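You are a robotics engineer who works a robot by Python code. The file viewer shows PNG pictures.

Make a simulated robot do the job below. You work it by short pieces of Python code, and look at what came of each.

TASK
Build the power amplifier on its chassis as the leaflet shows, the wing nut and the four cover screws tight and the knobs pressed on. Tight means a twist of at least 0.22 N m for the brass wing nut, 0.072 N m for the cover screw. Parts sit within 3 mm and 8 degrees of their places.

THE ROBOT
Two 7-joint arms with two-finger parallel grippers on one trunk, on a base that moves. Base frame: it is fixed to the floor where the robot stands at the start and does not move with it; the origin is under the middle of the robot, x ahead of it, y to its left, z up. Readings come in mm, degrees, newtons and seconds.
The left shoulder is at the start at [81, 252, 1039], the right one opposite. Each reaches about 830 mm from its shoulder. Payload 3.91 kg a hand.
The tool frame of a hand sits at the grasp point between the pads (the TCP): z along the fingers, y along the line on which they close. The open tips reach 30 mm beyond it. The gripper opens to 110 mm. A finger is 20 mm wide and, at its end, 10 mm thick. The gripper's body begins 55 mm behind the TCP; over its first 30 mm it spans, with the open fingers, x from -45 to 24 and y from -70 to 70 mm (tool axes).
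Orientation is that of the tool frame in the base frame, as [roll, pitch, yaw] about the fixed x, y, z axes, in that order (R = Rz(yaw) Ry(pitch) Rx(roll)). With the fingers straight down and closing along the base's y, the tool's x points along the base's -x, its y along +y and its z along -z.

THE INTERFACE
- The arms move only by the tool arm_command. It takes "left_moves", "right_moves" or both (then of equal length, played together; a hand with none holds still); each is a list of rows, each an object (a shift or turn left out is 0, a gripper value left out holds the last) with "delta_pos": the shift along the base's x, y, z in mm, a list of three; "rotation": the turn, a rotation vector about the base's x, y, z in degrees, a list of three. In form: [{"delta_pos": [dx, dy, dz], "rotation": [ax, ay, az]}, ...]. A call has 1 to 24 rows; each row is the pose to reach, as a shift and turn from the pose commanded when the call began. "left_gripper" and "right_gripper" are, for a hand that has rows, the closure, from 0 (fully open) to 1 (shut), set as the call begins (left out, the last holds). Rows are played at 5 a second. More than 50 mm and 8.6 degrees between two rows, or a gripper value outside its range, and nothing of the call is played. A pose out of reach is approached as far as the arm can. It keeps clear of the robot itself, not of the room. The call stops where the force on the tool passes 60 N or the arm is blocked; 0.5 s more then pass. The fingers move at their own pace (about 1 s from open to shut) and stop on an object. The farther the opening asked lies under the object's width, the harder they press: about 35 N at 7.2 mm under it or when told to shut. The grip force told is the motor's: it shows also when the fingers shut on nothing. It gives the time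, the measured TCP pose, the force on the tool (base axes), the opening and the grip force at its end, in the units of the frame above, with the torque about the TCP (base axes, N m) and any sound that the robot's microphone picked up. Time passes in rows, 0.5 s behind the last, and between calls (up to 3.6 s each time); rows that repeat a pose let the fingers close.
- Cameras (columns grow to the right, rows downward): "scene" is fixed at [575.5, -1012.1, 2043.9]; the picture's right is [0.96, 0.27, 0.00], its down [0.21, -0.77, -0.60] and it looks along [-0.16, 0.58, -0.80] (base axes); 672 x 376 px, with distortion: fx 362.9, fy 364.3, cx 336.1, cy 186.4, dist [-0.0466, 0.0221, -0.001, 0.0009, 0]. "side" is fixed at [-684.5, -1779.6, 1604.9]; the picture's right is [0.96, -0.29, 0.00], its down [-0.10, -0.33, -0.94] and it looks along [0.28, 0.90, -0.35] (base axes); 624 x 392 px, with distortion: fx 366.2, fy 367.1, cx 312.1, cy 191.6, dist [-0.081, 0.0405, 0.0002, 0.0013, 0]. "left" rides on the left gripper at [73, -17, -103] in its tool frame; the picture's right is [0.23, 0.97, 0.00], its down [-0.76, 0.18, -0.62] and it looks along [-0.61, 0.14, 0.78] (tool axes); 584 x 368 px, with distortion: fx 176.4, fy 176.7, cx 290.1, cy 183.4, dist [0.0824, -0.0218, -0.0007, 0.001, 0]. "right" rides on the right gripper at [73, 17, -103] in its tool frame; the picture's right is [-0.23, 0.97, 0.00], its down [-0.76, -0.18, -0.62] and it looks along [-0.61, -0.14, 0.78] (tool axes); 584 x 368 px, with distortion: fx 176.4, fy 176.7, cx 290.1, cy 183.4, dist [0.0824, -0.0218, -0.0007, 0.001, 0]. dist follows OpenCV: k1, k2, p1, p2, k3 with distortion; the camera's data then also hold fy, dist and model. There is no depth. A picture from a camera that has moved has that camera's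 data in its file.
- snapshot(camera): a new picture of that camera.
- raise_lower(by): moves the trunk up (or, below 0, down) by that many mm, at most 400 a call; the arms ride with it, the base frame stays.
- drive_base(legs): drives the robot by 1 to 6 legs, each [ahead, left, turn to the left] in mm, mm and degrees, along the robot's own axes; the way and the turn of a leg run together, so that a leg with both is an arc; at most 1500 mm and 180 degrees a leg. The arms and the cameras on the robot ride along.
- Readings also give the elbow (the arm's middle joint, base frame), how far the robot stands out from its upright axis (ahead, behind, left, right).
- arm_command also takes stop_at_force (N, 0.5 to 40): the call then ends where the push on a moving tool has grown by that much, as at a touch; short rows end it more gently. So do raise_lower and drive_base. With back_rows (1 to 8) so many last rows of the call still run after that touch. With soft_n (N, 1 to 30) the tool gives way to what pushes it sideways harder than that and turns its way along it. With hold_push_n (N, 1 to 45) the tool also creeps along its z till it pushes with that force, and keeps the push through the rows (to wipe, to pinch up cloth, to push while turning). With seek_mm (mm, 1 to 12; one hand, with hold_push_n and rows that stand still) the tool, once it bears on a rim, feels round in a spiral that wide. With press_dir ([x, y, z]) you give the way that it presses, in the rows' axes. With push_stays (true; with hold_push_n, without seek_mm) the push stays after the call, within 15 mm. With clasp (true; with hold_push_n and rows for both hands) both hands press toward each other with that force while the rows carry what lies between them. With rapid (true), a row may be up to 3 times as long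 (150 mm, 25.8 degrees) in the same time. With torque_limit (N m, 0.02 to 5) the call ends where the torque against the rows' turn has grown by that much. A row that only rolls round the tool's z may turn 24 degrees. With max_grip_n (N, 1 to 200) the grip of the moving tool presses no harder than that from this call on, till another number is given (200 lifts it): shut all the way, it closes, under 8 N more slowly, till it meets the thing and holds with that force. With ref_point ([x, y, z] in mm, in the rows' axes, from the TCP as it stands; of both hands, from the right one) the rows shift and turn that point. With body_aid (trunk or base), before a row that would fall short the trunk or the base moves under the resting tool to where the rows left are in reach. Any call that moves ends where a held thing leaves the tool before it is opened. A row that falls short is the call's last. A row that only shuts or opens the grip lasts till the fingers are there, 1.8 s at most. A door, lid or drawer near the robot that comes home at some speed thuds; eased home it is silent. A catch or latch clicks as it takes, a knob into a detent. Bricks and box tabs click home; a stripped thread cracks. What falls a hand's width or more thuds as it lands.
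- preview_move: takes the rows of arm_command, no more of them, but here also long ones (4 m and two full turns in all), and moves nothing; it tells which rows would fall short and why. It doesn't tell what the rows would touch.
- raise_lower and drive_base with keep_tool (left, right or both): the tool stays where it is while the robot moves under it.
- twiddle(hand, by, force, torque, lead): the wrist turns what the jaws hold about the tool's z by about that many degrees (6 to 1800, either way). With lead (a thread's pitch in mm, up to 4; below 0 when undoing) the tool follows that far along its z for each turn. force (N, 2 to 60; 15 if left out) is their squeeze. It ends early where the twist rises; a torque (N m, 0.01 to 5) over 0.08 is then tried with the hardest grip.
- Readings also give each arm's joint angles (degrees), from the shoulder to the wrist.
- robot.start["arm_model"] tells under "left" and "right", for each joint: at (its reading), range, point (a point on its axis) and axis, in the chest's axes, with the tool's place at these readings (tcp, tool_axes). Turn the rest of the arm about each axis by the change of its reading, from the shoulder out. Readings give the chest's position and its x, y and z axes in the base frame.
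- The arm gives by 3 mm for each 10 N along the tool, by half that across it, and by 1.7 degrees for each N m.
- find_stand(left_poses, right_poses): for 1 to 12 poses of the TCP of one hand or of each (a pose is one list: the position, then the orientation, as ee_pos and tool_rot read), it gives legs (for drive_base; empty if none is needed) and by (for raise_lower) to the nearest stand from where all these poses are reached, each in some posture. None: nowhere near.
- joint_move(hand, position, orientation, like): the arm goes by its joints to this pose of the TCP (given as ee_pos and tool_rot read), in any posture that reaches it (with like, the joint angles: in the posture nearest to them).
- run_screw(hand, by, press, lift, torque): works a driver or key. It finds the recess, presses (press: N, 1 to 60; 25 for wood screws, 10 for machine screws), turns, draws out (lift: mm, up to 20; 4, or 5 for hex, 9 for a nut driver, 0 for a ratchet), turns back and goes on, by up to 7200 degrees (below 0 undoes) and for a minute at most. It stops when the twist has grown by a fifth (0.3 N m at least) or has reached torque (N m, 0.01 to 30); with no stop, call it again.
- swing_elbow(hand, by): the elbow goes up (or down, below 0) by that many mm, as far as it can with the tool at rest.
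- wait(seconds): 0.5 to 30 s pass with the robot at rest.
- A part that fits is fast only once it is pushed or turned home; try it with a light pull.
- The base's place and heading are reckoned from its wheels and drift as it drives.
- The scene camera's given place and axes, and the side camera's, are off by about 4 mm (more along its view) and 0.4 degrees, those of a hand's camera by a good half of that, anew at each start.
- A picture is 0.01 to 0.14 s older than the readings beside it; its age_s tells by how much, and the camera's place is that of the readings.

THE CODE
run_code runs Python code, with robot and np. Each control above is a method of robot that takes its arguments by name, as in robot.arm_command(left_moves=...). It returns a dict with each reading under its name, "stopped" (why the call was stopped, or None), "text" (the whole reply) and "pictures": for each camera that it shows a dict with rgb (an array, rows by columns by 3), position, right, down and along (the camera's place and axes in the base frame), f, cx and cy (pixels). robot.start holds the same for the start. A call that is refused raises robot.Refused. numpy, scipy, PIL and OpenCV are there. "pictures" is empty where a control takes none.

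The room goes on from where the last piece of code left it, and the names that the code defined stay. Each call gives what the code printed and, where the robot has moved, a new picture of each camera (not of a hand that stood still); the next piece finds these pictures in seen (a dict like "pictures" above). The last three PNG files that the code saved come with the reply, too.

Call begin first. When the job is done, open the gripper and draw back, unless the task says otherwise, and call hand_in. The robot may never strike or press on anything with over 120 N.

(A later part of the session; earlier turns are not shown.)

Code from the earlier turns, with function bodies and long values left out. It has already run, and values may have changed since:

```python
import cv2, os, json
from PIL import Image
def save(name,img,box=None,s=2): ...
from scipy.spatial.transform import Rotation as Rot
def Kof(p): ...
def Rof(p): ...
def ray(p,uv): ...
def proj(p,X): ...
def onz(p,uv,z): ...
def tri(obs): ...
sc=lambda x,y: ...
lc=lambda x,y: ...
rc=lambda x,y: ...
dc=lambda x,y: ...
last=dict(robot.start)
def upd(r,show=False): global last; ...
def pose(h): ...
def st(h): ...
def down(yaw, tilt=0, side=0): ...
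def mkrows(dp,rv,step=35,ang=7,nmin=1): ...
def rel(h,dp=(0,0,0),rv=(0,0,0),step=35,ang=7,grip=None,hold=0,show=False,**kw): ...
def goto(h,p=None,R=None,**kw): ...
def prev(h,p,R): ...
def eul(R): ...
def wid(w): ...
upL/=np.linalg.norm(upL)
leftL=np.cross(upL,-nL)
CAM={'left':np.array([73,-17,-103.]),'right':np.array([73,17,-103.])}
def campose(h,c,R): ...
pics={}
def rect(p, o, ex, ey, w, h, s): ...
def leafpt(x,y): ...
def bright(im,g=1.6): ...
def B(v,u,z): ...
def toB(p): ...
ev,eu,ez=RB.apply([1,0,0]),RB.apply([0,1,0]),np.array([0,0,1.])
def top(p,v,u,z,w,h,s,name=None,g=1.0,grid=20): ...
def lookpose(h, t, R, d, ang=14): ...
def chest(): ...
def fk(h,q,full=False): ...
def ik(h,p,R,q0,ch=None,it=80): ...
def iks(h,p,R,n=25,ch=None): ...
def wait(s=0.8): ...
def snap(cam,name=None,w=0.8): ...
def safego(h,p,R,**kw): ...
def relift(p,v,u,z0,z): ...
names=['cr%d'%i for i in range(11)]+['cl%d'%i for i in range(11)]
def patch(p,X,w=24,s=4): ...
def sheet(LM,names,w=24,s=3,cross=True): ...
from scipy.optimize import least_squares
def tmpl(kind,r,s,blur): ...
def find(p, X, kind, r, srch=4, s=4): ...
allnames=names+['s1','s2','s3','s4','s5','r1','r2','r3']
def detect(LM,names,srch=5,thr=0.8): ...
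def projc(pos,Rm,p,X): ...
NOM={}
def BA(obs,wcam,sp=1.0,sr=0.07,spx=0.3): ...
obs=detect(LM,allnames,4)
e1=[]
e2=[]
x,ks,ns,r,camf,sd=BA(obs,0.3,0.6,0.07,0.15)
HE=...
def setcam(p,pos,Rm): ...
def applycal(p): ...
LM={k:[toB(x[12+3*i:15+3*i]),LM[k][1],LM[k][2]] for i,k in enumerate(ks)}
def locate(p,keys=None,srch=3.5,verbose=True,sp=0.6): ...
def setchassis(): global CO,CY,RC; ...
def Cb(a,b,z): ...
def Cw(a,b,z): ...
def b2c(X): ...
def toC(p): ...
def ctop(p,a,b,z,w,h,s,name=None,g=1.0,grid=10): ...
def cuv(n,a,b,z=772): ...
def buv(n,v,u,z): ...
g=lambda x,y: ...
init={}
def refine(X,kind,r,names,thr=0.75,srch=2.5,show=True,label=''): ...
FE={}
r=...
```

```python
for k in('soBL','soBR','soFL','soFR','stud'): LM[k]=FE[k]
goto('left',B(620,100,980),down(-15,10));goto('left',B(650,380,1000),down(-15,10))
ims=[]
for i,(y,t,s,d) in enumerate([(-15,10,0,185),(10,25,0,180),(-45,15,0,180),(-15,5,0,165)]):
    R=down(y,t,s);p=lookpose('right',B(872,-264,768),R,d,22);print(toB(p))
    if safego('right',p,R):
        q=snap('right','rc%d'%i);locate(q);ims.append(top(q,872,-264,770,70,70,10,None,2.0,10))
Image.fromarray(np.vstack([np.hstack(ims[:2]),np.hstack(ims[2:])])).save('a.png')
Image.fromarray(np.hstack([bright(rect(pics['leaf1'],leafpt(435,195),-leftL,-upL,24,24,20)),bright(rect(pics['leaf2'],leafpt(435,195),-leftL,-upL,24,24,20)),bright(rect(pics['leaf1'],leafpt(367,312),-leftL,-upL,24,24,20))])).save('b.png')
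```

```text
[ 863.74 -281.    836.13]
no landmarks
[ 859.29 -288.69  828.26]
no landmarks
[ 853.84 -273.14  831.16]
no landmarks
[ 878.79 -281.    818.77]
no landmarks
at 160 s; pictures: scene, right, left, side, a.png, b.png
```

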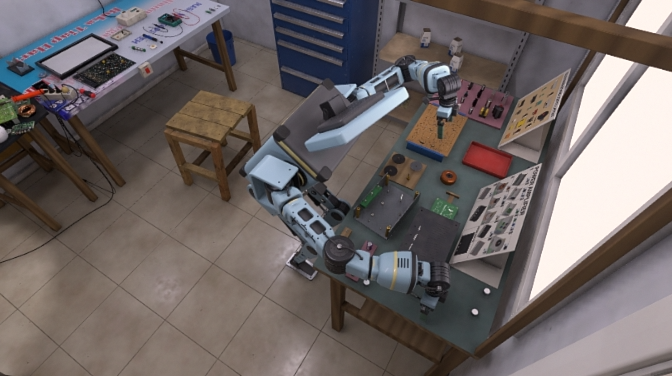

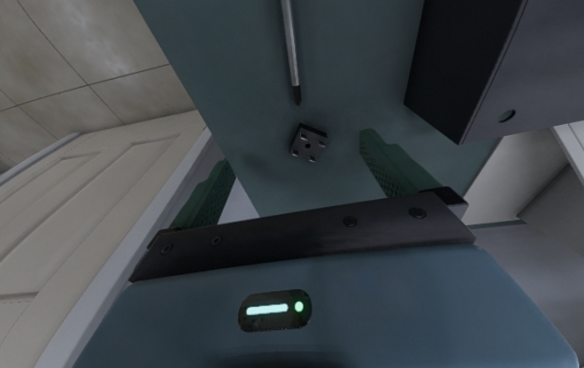

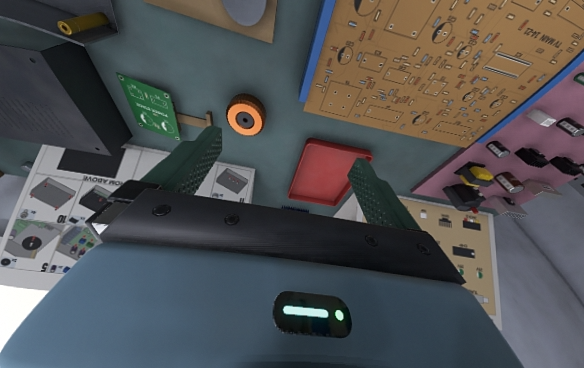

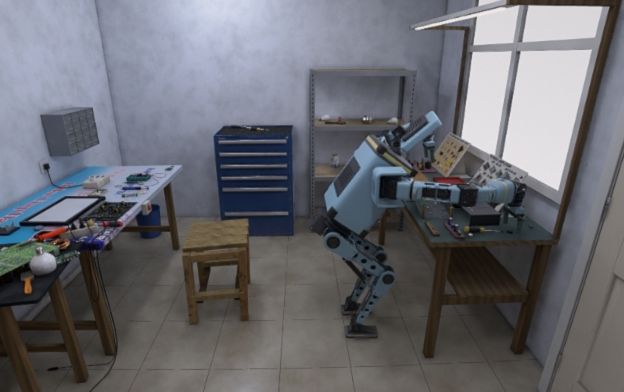

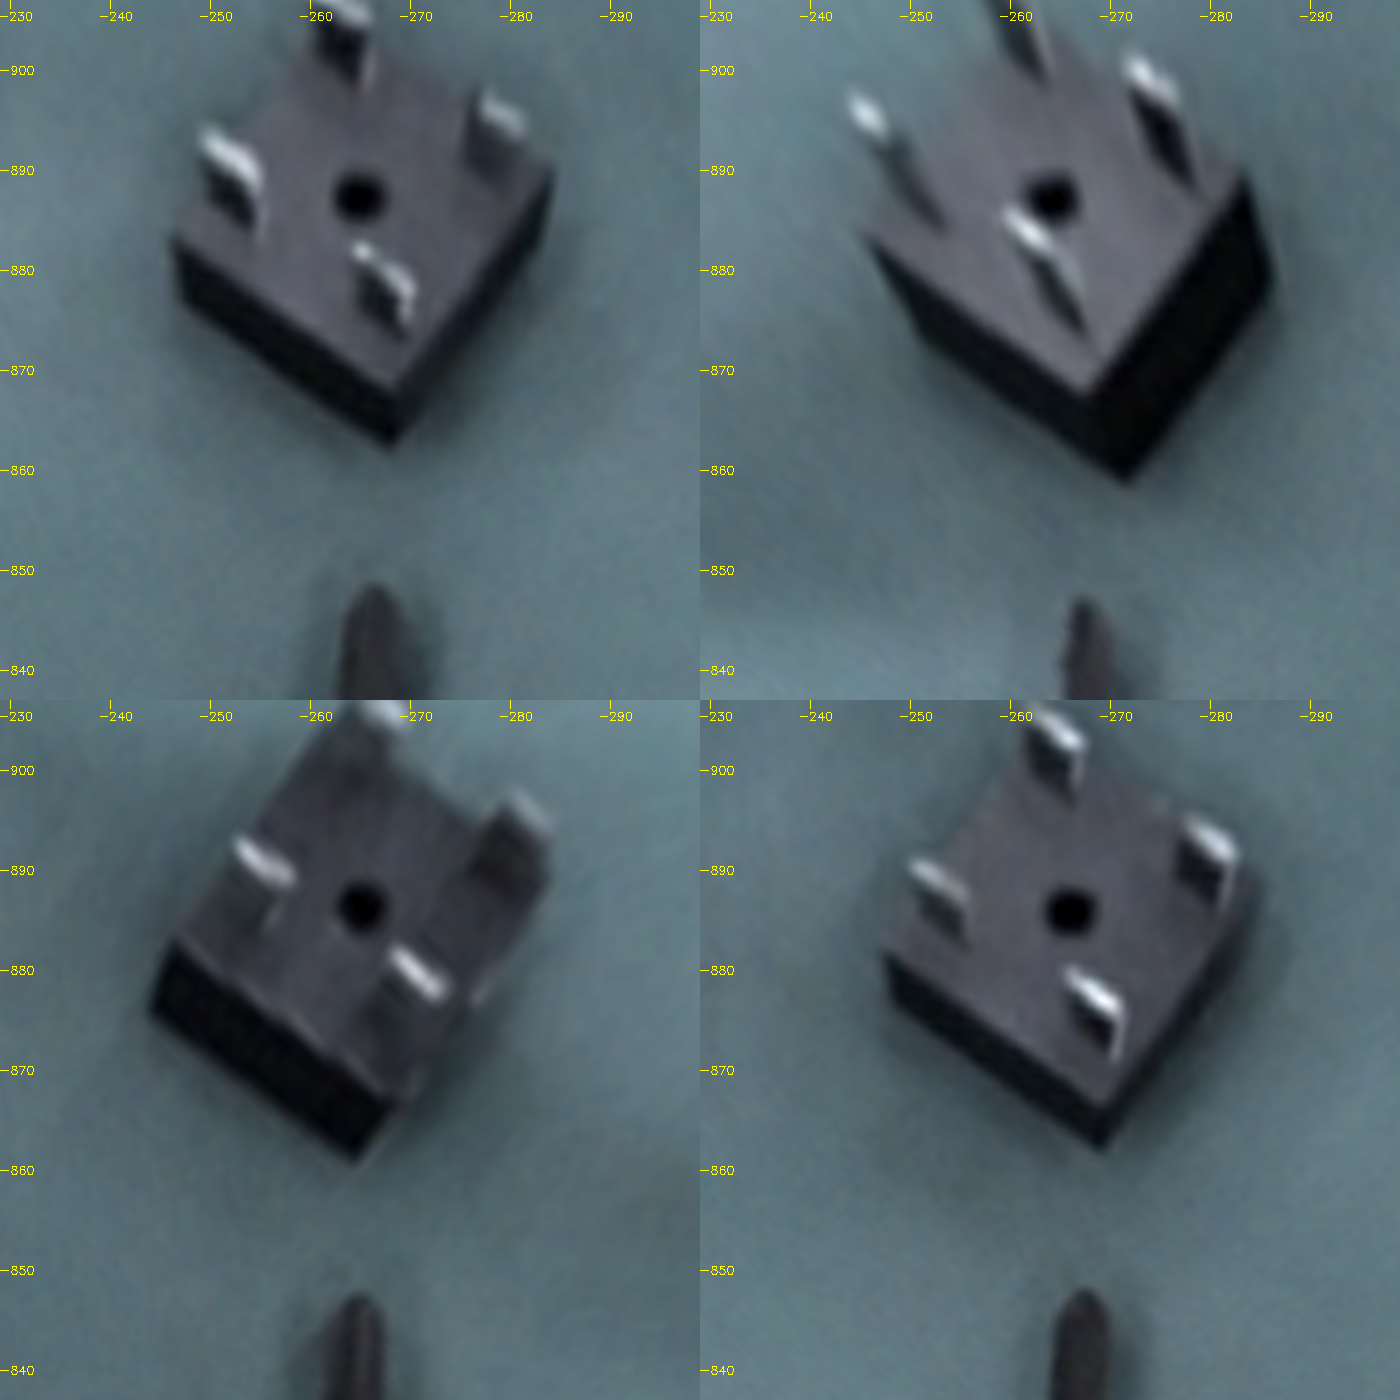

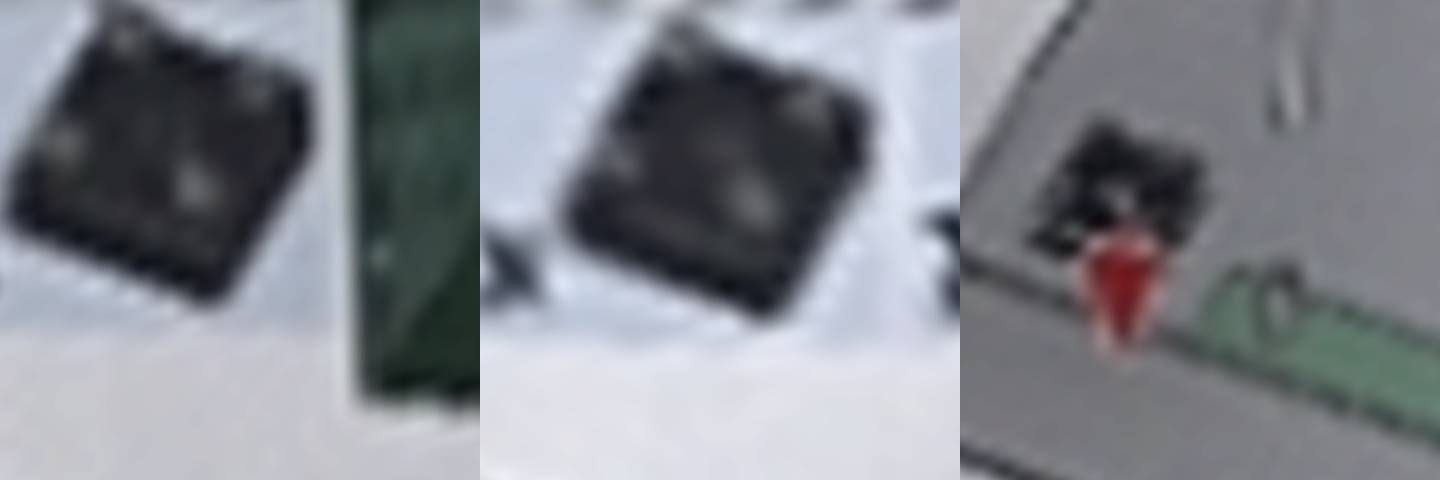

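```python
Xr=refine([886.5,-265,770.5],'dark',2.4,['rc0','rc1','rc2','rc3'],label='rect')
def touch(h,d,dist,f=3,step=1.0,**kw):
    d=np.array(d,float);d/=np.linalg.norm(d);done=0
    while done<dist-1e-6:
        L_=min(dist-done,24*step)
        r=rel(h,d*L_,step=step+1e-6,stop_at_force=f,**kw);done+=L_
        if r['stopped']: return r
    return r
def grip(h,w,n=2,**kw):
    return upd(robot.arm_command(**{h+'_moves':[dict(delta_pos=[0,0,0])]*n,h+'_gripper':wid(w)},**kw))
def sb(h):
    p,R=pose(h);print(h,'B',toB(p),'C',toC(p),'rot',np.array(last[h+'_tool_rot']),'F',toB(last[h+'_contact_force']),'T',toB(last[h+'_ft_torque']),'w',last[h+'_width'],'g',last[h+'_gripper_force'],'q',np.round(last[h+'_joint angles']).astype(int))
R=down(-50)
print(prev('right',B(Xr[0],Xr[1],790),R))
goto('right',B(Xr[0],Xr[1],822),R,grip=wid(46));sb('right')
q=snap('right','rc4');f=find(q,Xr,'dark',2.4);print(f, toB(q['pt']))
save('a.png',q['rgb'],(200,60,400,220),6)
```

```text
rect 4 B [ 885.54 -265.27  771.29] C [ 348.23 -238.83  771.29] rms 0.64
every row is in reach
right B [ 886.5  -263.85  822.8 ] C [ 348.98 -237.28  822.8 ] rot [-179.8    0.1  129.8] F [ 1.29 -0.17 -0.4 ] T [ 0.01 -0.01  0.  ] w 45.8 g 0.0 q [126  17 -92  33  92 -90  52]
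(array([291.26, 144.54]), 0.9736817479133606, array([ 886.23, -264.85,  771.29]), np.float64(0.9981832418210574)) [ 885.98 -264.49  822.99]
at 163 s; pictures: scene, right, side, a.png
```

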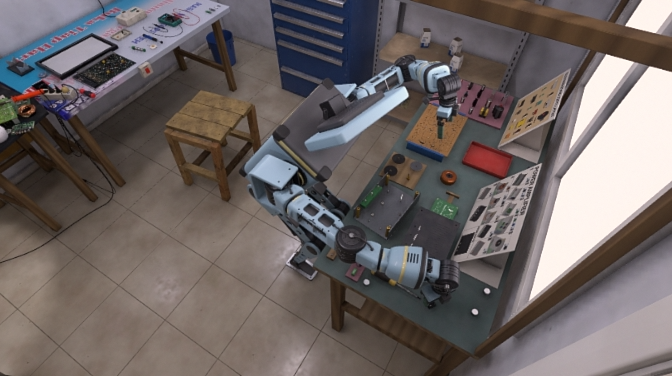

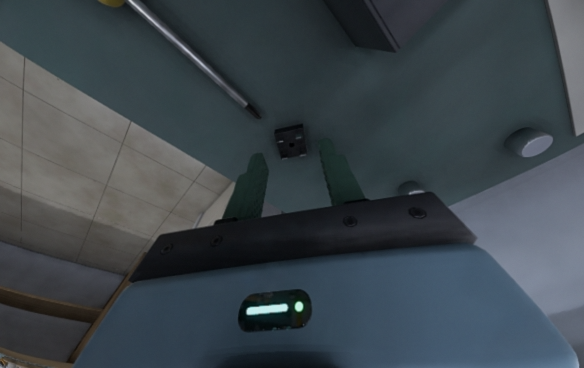

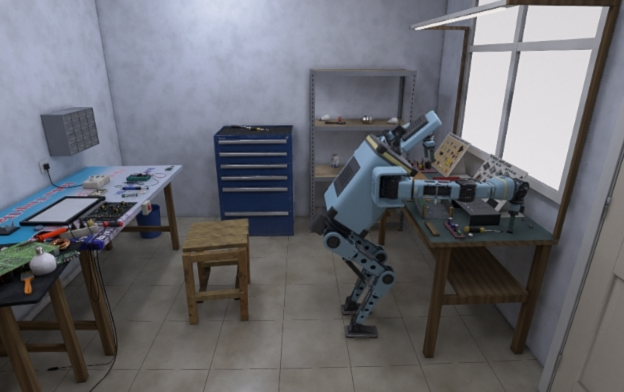

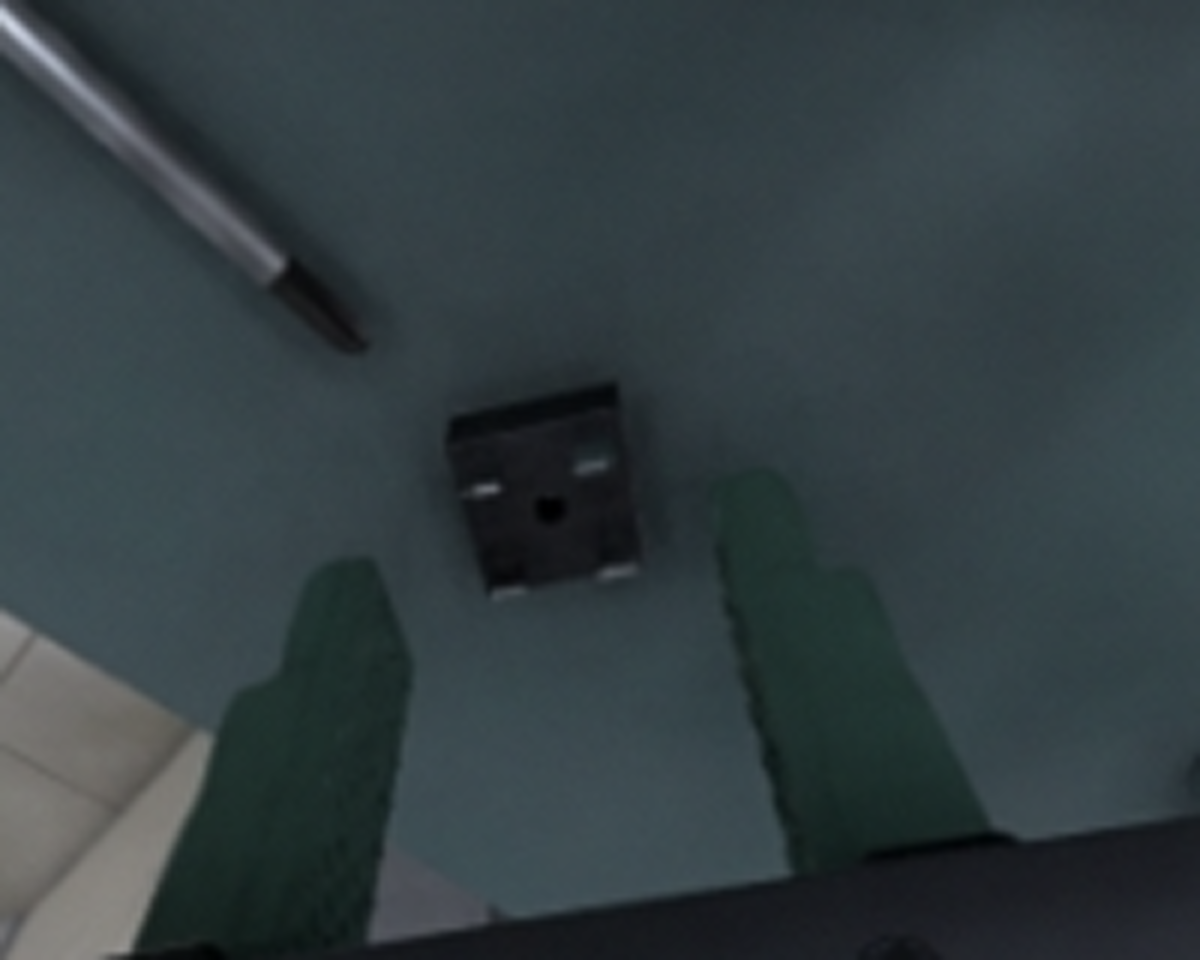

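```python
def toolview(p,plane,val,c,w,h,s,name=None,g=1.5,grid=10):
    # plane 'x': picture right=+y, down=+z ; plane 'z': picture right=+y, down=+x
    R=p['Rt'];o=p['pt']+R.apply([val,c[0],c[1]] if plane=='x' else [c[1],c[0],val])
    im=bright(rect(p,o,R.apply([0,1,0]),R.apply([0,0,1] if plane=='x' else [1,0,0]),w,h,s),g).copy()
    if grid:
        for uu in np.arange(np.ceil((c[0]-w/2)/grid)*grid,c[0]+w/2,grid):
            x=int(round((uu-c[0]+w/2)*s-.5)); cv2.line(im,(x,0),(x,8),(255,255,0),1); cv2.putText(im,'%d'%uu,(x-8,20),0,.4,(255,255,0),1)
        for vv in np.arange(np.ceil((c[1]-h/2)/grid)*grid,c[1]+h/2,grid):
            y=int(round((vv-c[1]+h/2)*s-.5)); cv2.line(im,(0,y),(8,y),(255,255,0),1); cv2.putText(im,'%d'%vv,(10,y+4),0,.4,(255,255,0),1)
    if name: Image.fromarray(im).save(name)
    return im
toolview(q,'x',10,(0,-10),130,100,8,'a.png',2)
rel('right',B(0.25,-0.35,-26));sb('right')
r=touch('right',[0,0,-1],12,3,0.7);sb('right');wait();sb('right')
```

```text
right B [ 886.06 -265.31  798.3 ] C [ 348.76 -238.79  798.3 ] rot [-179.7    0.2  129.9] F [ 0.19  0.46 -1.1 ] T [0.03 0.04 0.  ] w 45.8 g 0.1 q [124  17 -92  33  91 -88  51]
STOPPED: stopped in row 14 (right hand): the force on the tool changed by as much as was asked; the commanded pose now lies on the row's line, as far along as the tool got
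right B [ 886.99 -265.68  790.5 ] C [ 349.73 -239.02  790.5 ] rot [-179.7    0.2  129.9] F [ 0.41  0.01 -0.2 ] T [ 0.01 -0.02  0.01] w 45.8 g 0.0 q [123  17 -92  32  90 -87  51]
right B [ 886.99 -265.68  790.6 ] C [ 349.73 -239.02  790.6 ] rot [-179.7    0.2  129.9] F [0.1  0.03 0.5 ] T [-0.    0.01 -0.01] w 45.8 g 0.0 q [123  17 -92  32  90 -87  51]
at 167 s; pictures: scene, right, side, a.png
```

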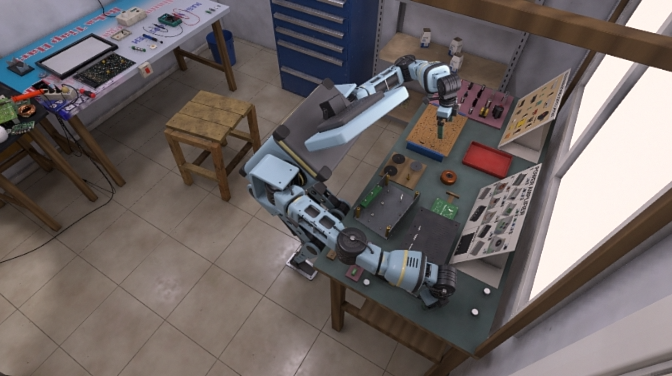

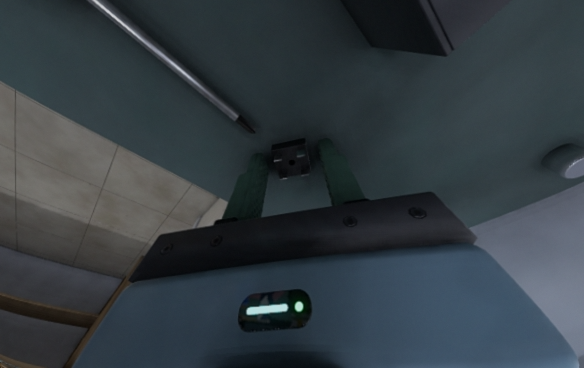

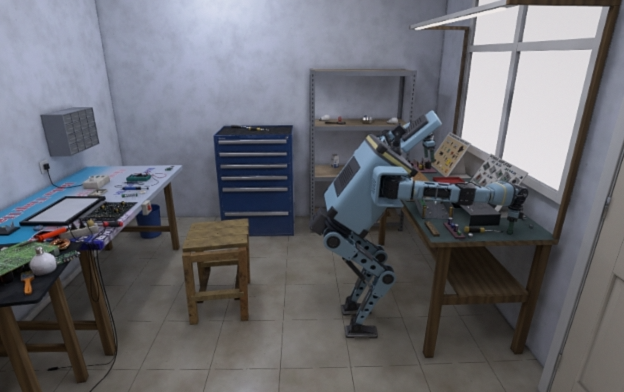

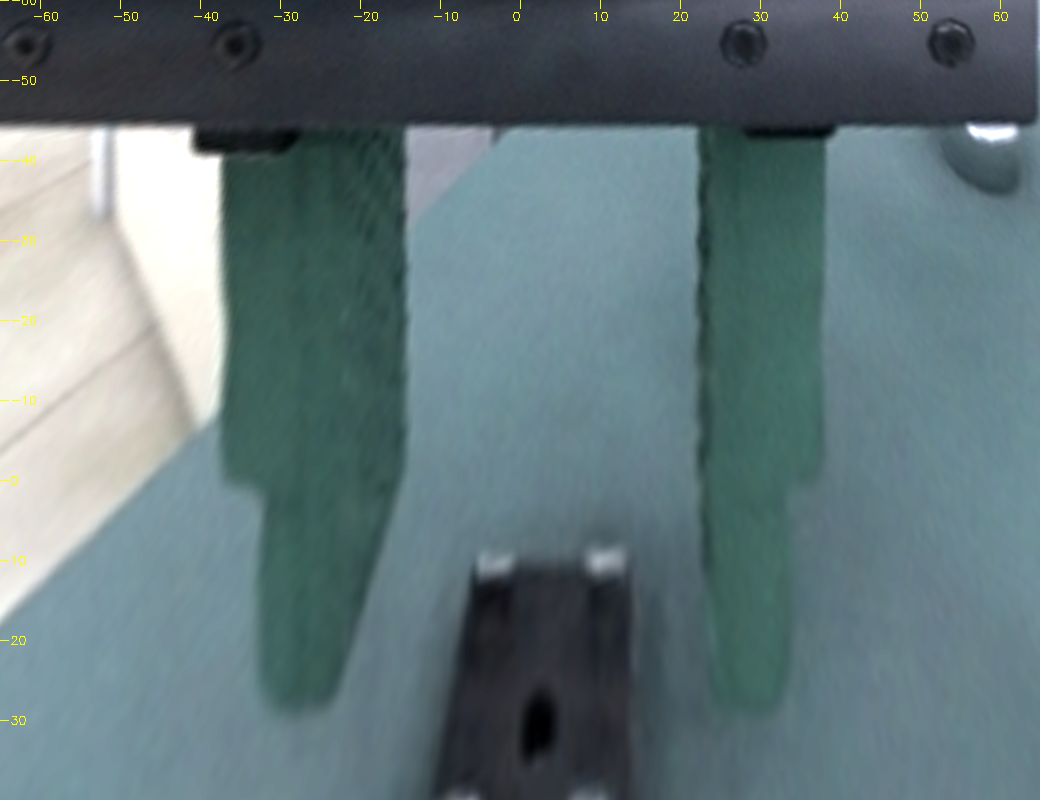

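```python
rel('right',[0,0,1]);grip('right',0,3,max_grip_n=25);sb('right')
q0_=snap('right','rc5')
rel('right',[0,0,30],step=10);sb('right')
q=snap('right','rc6')
def intool(p,uv,z):
    o,d=ray(p,uv);o=p['Rt'].inv().apply(o-p['pt']);d=p['Rt'].inv().apply(d);return o+d*(z-o[2])/d[2]
def findtool(p,Xt,kind,r,srch=4):
    f=find(p,toB(p['pt']+p['Rt'].apply(Xt)),kind,r,srch)
    return (intool(p,f[0],Xt[2]),f[1]) if f else None
print(toB(q0_['pt']),findtool(q0_,[0,0,20.3],'dark',2.4),findtool(q,[0,0,20.3],'dark',2.4))
toolview(q,'z',20.3,(0,0),70,60,12,'a.png',2.5);
```

```text
right B [ 886.72 -265.86  791.  ] C [ 349.49 -239.23  791.  ] rot [-179.8    0.3  129.9] F [ 0.56 -0.16  0.6 ] T [0.03 0.02 0.  ] w 27.2 g 22.6 q [123  17 -92  32  90 -87  51]
right B [ 886.72 -265.45  821.9 ] C [ 349.43 -238.82  821.9 ] rot [-179.7    0.2  130. ] F [0.28 0.49 0.3 ] T [-0.   -0.02 -0.02] w 27.2 g 21.9 q [125  17 -90  33  90 -90  51]
[ 886.44 -266.15  791.08] (array([ 0.24,  0.28, 20.3 ]), 0.9557276368141174) (array([ 0.14,  0.26, 20.3 ]), 0.9299076795578003)
at 172 s; pictures: scene, right, side, a.png
```

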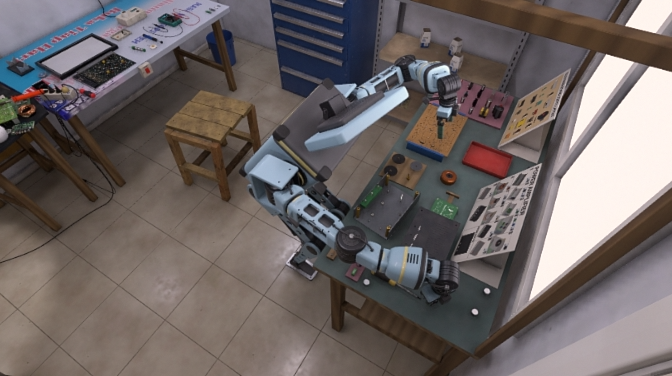

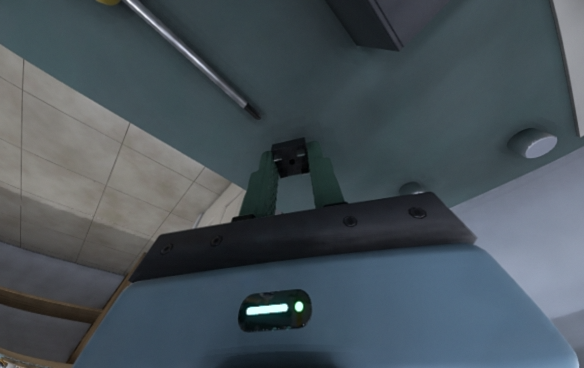

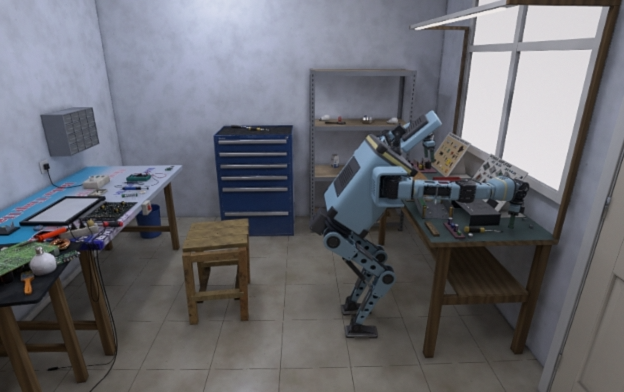

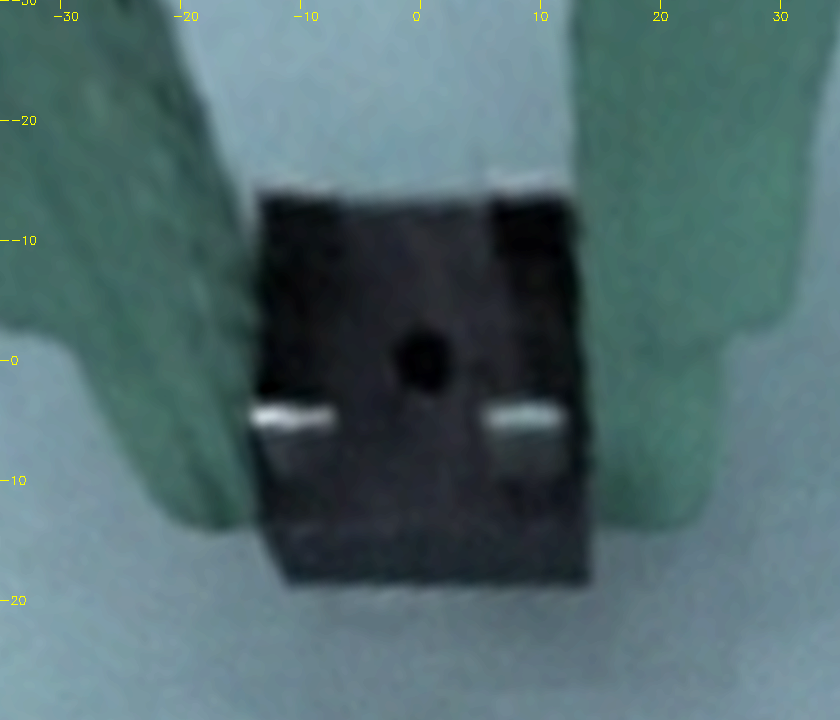

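```python
CK=['pBL','pBR','pFL','pFR','shL','shM','shR','soBL','soBR','soFL','soFR','stud']
def servo(h,Xt,target,R,n=3,tol=0.25,keys=None,name='sv',zt=1.0):
    for i in range(n+1):
        q=snap(h,name,0.6);locate(q,keys or CK)
        e=np.array(target)-(q['pt']+q['Rt'].apply(Xt));rv=(R*q['Rt'].inv()).as_rotvec(degrees=True)
        print(' err C',RC.inv().apply(toB(e)),'rot',toB(rv))
        if (np.linalg.norm(e[:2])<tol and abs(e[2])<zt and np.linalg.norm(rv)<0.3) or i==n: break
        dp=np.array(target)-R.apply(Xt)-q['pt']
        rel(h,dp,rv)
    return q
YC=-15+CY
goto('right',B(860,-255,930),down(-45,5))
R=down(YC);goto('right',Cw(-44,74,920),R);sb('right')
goto('right',Cw(-44,74,865),R);sb('right')
q=servo('right',[0.14,0.26,31.1],Cw(-44,74,830),R,1)
```

```text
right B [543.27 101.78 919.4 ] C [-43.72  74.62 919.4 ] rot [-180.    -0.1  156.6] F [ 0.26  0.59 -0.7 ] T [ 0.02 -0.    0.01] w 27.2 g 22.6 q [138  -3 -84  98 104 -93 110]
right B [542.22  99.11 863.5 ] C [-44.37  71.83 863.5 ] rot [179.9   0.3 156.7] F [ 0.75 -0.11  0.  ] T [-0.02  0.01 -0.02] w 27.2 g 22.9 q [134  -3 -89 100  98 -89 112]
located ['pFL', 'shL', 'stud'] [0.46 0.48 1.35] res px 0.16
 err C [-0.05  1.01 -4.  ] rot [-0.11  0.28 -0.05]
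located ['shL', 'stud'] [-0.3  -0.19 -0.07] res px 0.09
 err C [-0.09 -0.55 -0.44] rot [ 0.09 -0.13  0.02]
at 179 s; pictures: scene, right, side
```

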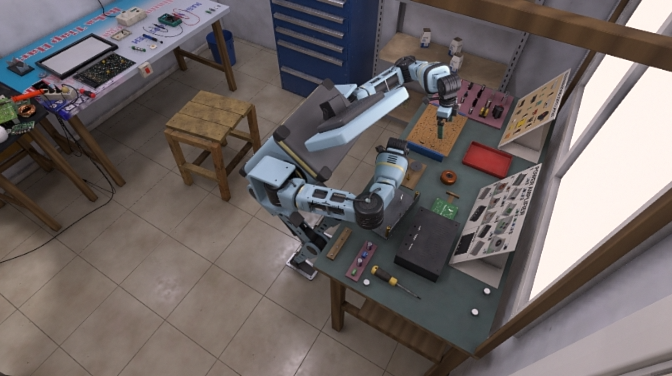

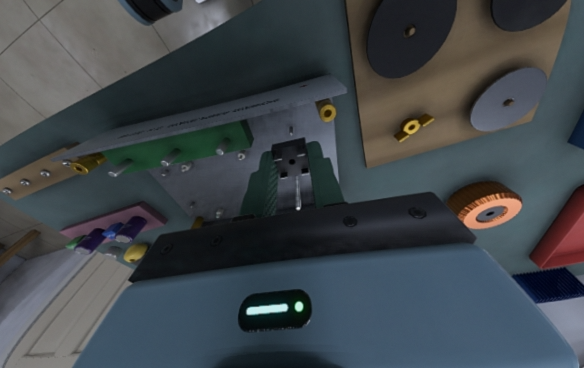

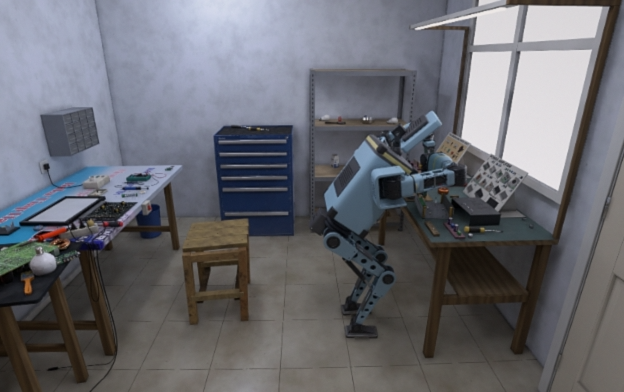

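```python
LM['rp']=FE['rp'];CK.append('rp')
rel('right',[0,0,-30],step=10)
q=servo('right',[0.14,0.26,31.1],Cw(-44,74,798),R,2)
save('a.png',q['rgb'],(200,60,400,220),6)
rel('right',[0,0,-9],step=5);sb('right')
r=touch('right',[0,0,-1],22,3,0.8);sb('right')
```

```text
no landmarks
 err C [ 0.36 -0.06 -1.79] rot [ 0.1  -0.08  0.01]
no landmarks
 err C [-0.14  0.26 -0.35] rot [ 0.17 -0.06  0.08]
no landmarks
 err C [-0.14  0.26 -0.35] rot [ 0.17 -0.06  0.08]
right B [542.93 100.34 819.1 ] C [-43.85  73.15 819.1 ] rot [179.8   0.3 156.6] F [-0.63  0.04 -0.2 ] T [ 0.02  0.01 -0.04] w 27.2 g 22.5 q [129  -3 -93 101  93 -86 112]
STOPPED: stopped in row 9 (right hand): the force on the tool changed by as much as was asked; the commanded pose now lies on the row's line, as far along as the tool got
right B [542.01 100.3  816.5 ] C [-44.75  72.97 816.5 ] rot [179.8   0.3 156.6] F [ 0.76 -0.52  0.2 ] T [-0.02  0.   -0.01] w 27.2 g 22.6 q [129  -3 -94 101  92 -85 112]
at 186 s; pictures: scene, right, side, a.png
```

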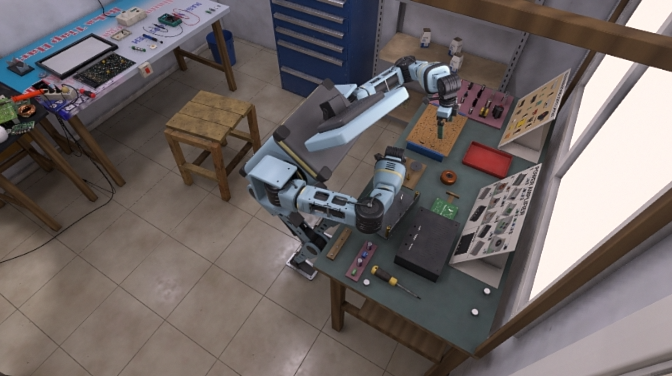

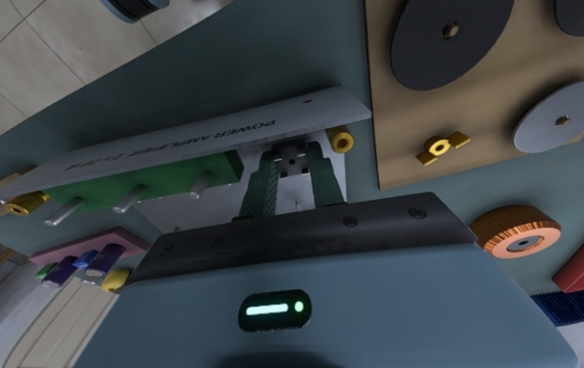

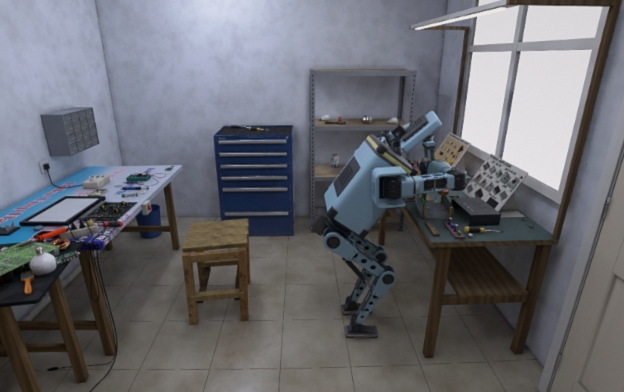

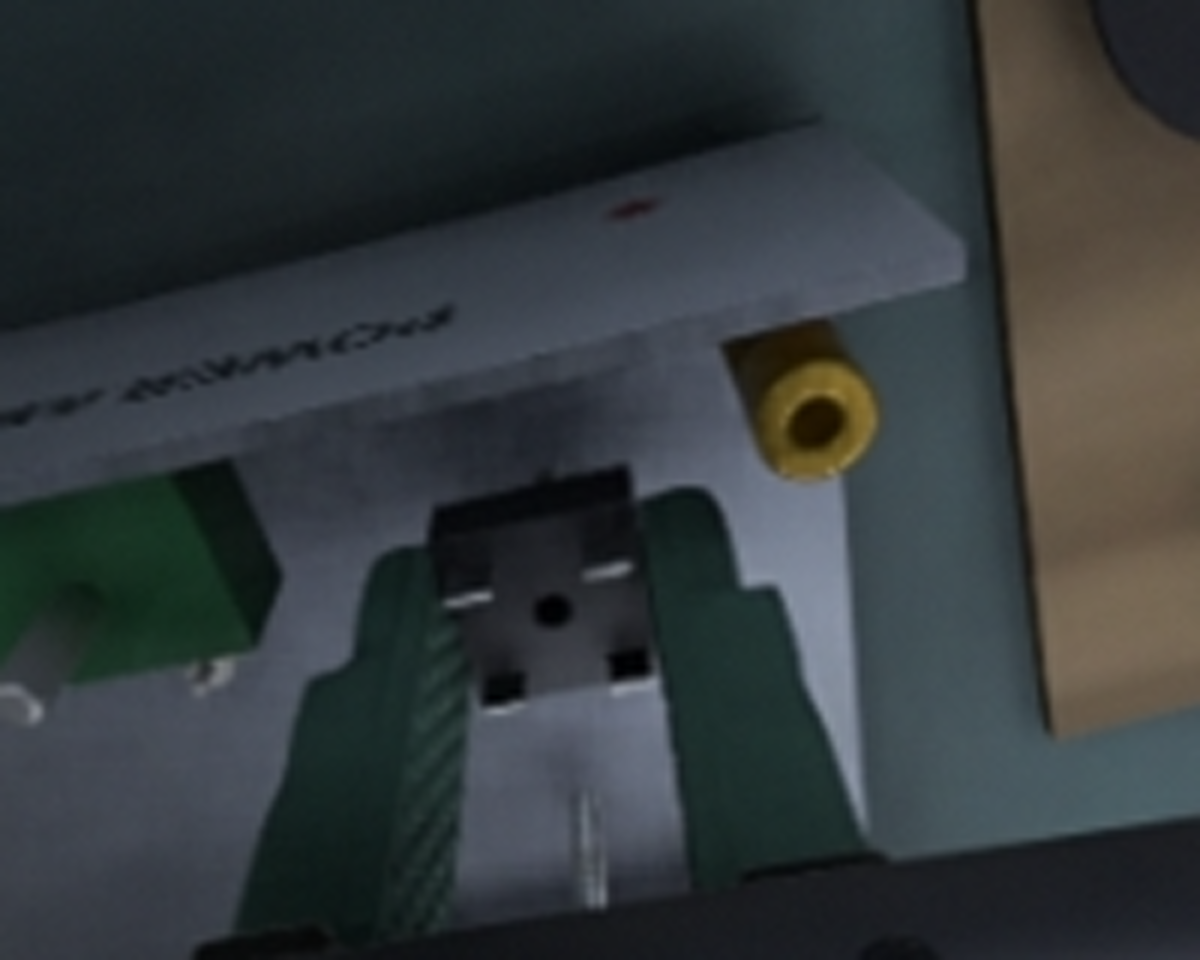

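```python
q=snap('right','t1')
for k in CK:
    f=find(q,*LM[k],3.5);print(k,f and (round(f[1],2),f[2]-LM[k][0],round(f[3],2)))
Image.fromarray(bright(sheet({k:(LM[k][0],0) for k in CK},['t1','sv'],20,6).transpose(1,0,2))).save('a.png')
```

```text
pBL None
pBR None
pFL (0.5, array([0.3 , 0.73, 0.  ]), np.float64(1.84))
pFR None
shL (0.62, array([ 0.33, -0.14,  0.  ]), np.float64(1.64))
shM (0.71, array([0.31, 0.88, 0.  ]), np.float64(1.56))
shR (0.56, array([0.62, 0.93, 0.  ]), np.float64(1.42))
soBL (0.24, array([-0.88, -2.45,  0.  ]), np.float64(0.61))
soBR (0.3, array([-1.7 ,  1.28,  0.  ]), np.float64(0.58))
soFL None
soFR None
stud None
rp (0.44, array([ 1.1 , -1.48,  0.  ]), np.float64(1.08))
at 186 s; pictures: scene, side, a.png
```

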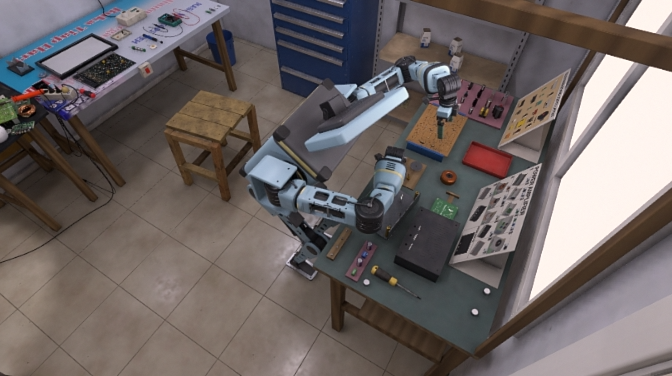

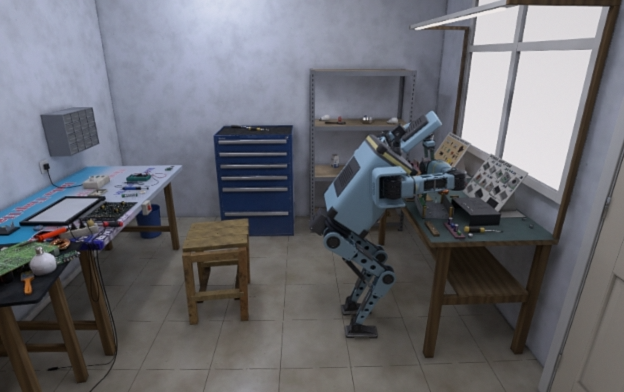

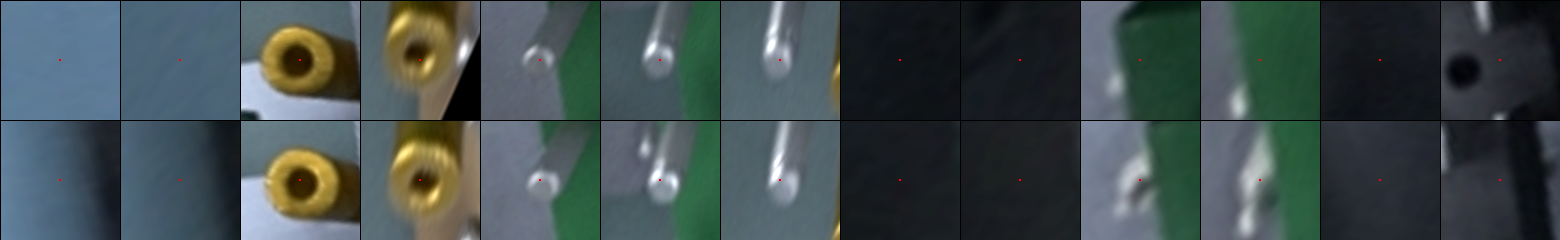

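```python
def find(p,X,kind,r,srch=4,s=4):
    Xw=B(*X);Y=(Xw-p['position'])@Rof(p)
    if Y[2]<10 or np.hypot(*Y[:2])/Y[2]>1.8: return None
    ring=proj(p,[Xw+(r+2)*(np.cos(a)*eu+np.sin(a)*ev) for a in np.arange(8)*np.pi/4])
    if ring[:,0].min()<1 or ring[:,0].max()>582 or ring[:,1].min()<1 or ring[:,1].max()>260: return None
    ppm=np.sqrt(cv2.contourArea(ring.astype(np.float32))/2.83)/(r+2)
    t,m=tmpl('ring' if kind=='post' else kind,r,s,max(0.35,0.8/ppm)); n=t.shape[0]+2*int(srch*s)
    im=rect(p,Xw,-eu,-ev,(n+.01)/s,(n+.01)/s,s).astype(np.float32)
    g=im[...,0]*.5+im[...,1]*.5
    if kind=='post': g=g-0.6*im[...,2]
    c=cv2.matchTemplate(g,t,cv2.TM_CCOEFF_NORMED,mask=m); c[~np.isfinite(c)]=-1
    iy,ix=np.unravel_index(c.argmax(),c.shape)
    if min(ix,iy)==0 or max(ix,iy)==c.shape[0]-1: return None
    f=lambda a,b,d:0.5*(a-d)/(a-2*b+d-1e-9)
    dx=(ix+f(*c[iy,ix-1:ix+2])-int(srch*s))/s; dy=(iy+f(*c[iy-1:iy+2,ix])-int(srch*s))/s
    Xn=np.array(X)+[-dy,-dx,0]
    return proj(p,B(*Xn))[0],float(c[iy,ix]),Xn,ppm
for k in('pBL','pBR','pFL','pFR'): LM[k][1]='post'
def locate(p,keys=None,srch=3.5,verbose=True,sp=0.6,thr=0.7):
    o=[]
    for k in (keys or LM):
        f=find(p,*LM[k],srch)
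        if f and f[1]>thr and f[3]>0.6: o.append((k,f[0],f[1]))
    if not o:
        if verbose: print('no landmarks')
        return 0
    Xs=np.array([B(*LM[a[0]][0]) for a in o]);uv=np.array([a[1] for a in o]);pos=p['position'].copy();Rm=Rof(p)
    sg=np.array([[0.15+1.5*max(0,0.9-a[2])] for a in o])
    def res(x): return np.r_[((projc(pos+x[:3],Rot.from_rotvec(x[3:],degrees=True).as_matrix()@Rm,p,Xs)-uv)/sg).ravel(),x[:3]/sp,x[3:]/0.06]
    s=least_squares(res,np.zeros(6),loss='soft_l1',f_scale=2)
    setcam(p,pos+s.x[:3],Rot.from_rotvec(s.x[3:],degrees=True).as_matrix()@Rm)
    if verbose: print('located',[a[0] for a in o],toB(s.x[:3]),'res px',np.round(np.abs(res(s.x)[:-6].reshape(-1,2)*sg).max(),2))
    return len(o)
for k in CK[:4]:
    f=find(q,*LM[k],3.5);print(k,f and (round(f[1],2),f[2]-LM[k][0],round(f[3],2)))
rel('right',[0,0,1.5])
q=servo('right',[0.14,0.26,31.1],Cw(-43.9,74,787),R,3)
r=touch('right',[0,0,-1],20,3,0.8);sb('right')
```

```text
pBL None
pBR None
pFL (0.85, array([0.56, 0.07, 0.  ]), np.float64(1.84))
pFR None
located ['pFL', 'pFR', 'shM'] [-0.47 -0.09  0.62] res px 0.39
 err C [ 0.1  -0.25  1.05] rot [-0.07  0.24  0.02]
located ['pFL', 'pFR', 'shL', 'shM'] [-0.13 -0.7   0.18] res px 0.9
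 err C [ 0.19 -0.38  0.1 ] rot [ 0.15 -0.19  0.01]
located ['pFL', 'pFR', 'shL', 'shM'] [ 0.78 -0.03 -0.3 ] res px 0.94
 err C [-0.37  0.55  0.3 ] rot [-0.48 -0.05  0.02]
located ['pFL', 'pFR', 'shL'] [ 0.06 -0.36  0.06] res px 1.02
 err C [ 0.04  0.1  -0.66] rot [ 0.34  0.05 -0.35]
STOPPED: stopped in row 24 (right hand): the force on the tool changed by as much as was asked; the commanded pose now lies on the row's line, as far along as the tool got
right B [542.19 101.18 800.3 ] C [-44.7   73.87 800.3 ] rot [-179.7    0.1  157. ] F [-0.01 -0.73 -0.1 ] T [ 0.03 -0.   -0.03] w 27.2 g 22.3 q [127  -4 -95 100  91 -85 112]
at 197 s; pictures: scene, right, side
```

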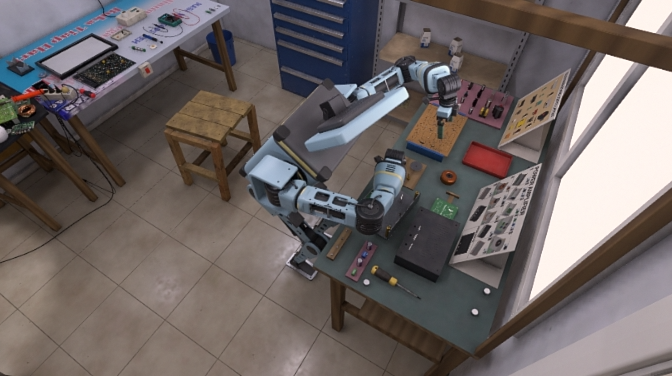

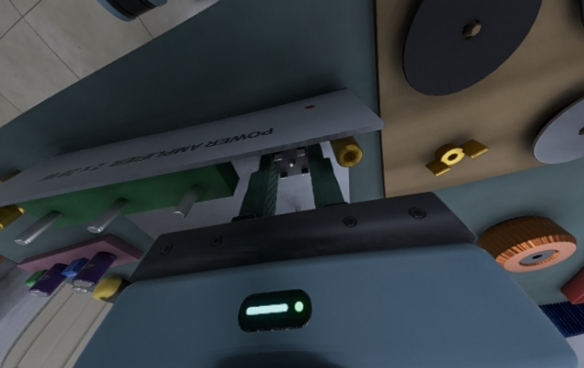

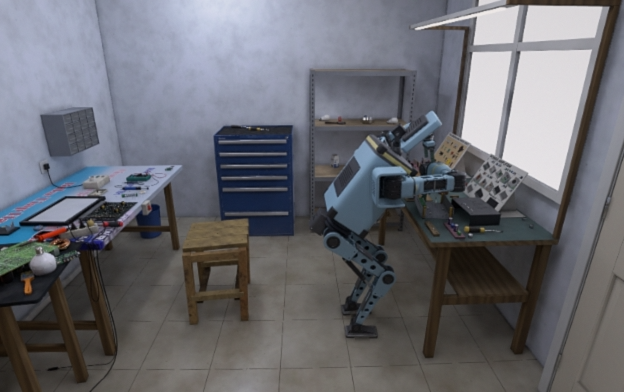

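```python
grip('right',34,3);rel('right',[0,0,40],step=10);sb('right')
rel('right',[0,0,70]);
R=down(YC+30,0);goto('right',lookpose('right',Cw(-40,60,790),R,215,8),R,grip=0)
q=snap('right','v1');locate(q,CK);ctop(q,-40,70,780,110,90,9,'a.png',1.6);sb('right')
```

```text
right B [542.81 101.96 839.2 ] C [-44.2   74.73 839.2 ] rot [-179.7    0.1  157. ] F [0.31 0.39 0.7 ] T [ 0.   -0.01 -0.03] w 34.1 g 0.0 q [130  -3 -91 100  95 -88 112]
located ['pBL', 'pBR', 'pFL', 'shL', 'soBL', 'soFL', 'soFR', 'stud', 'rp'] [ 0.78  0.21 -0.51] res px 0.19
right B [590.05  86.36 901.7 ] C [  4.81  66.16 901.7 ] rot [-179.9   -0.1 -173.5] F [-0.52  0.38 -0.2 ] T [ 0.01  0.02 -0.01] w 110.1 g 0.1 q [133   0 -84  93  98 -96  73]
at 202 s; pictures: scene, right, side, a.png
```

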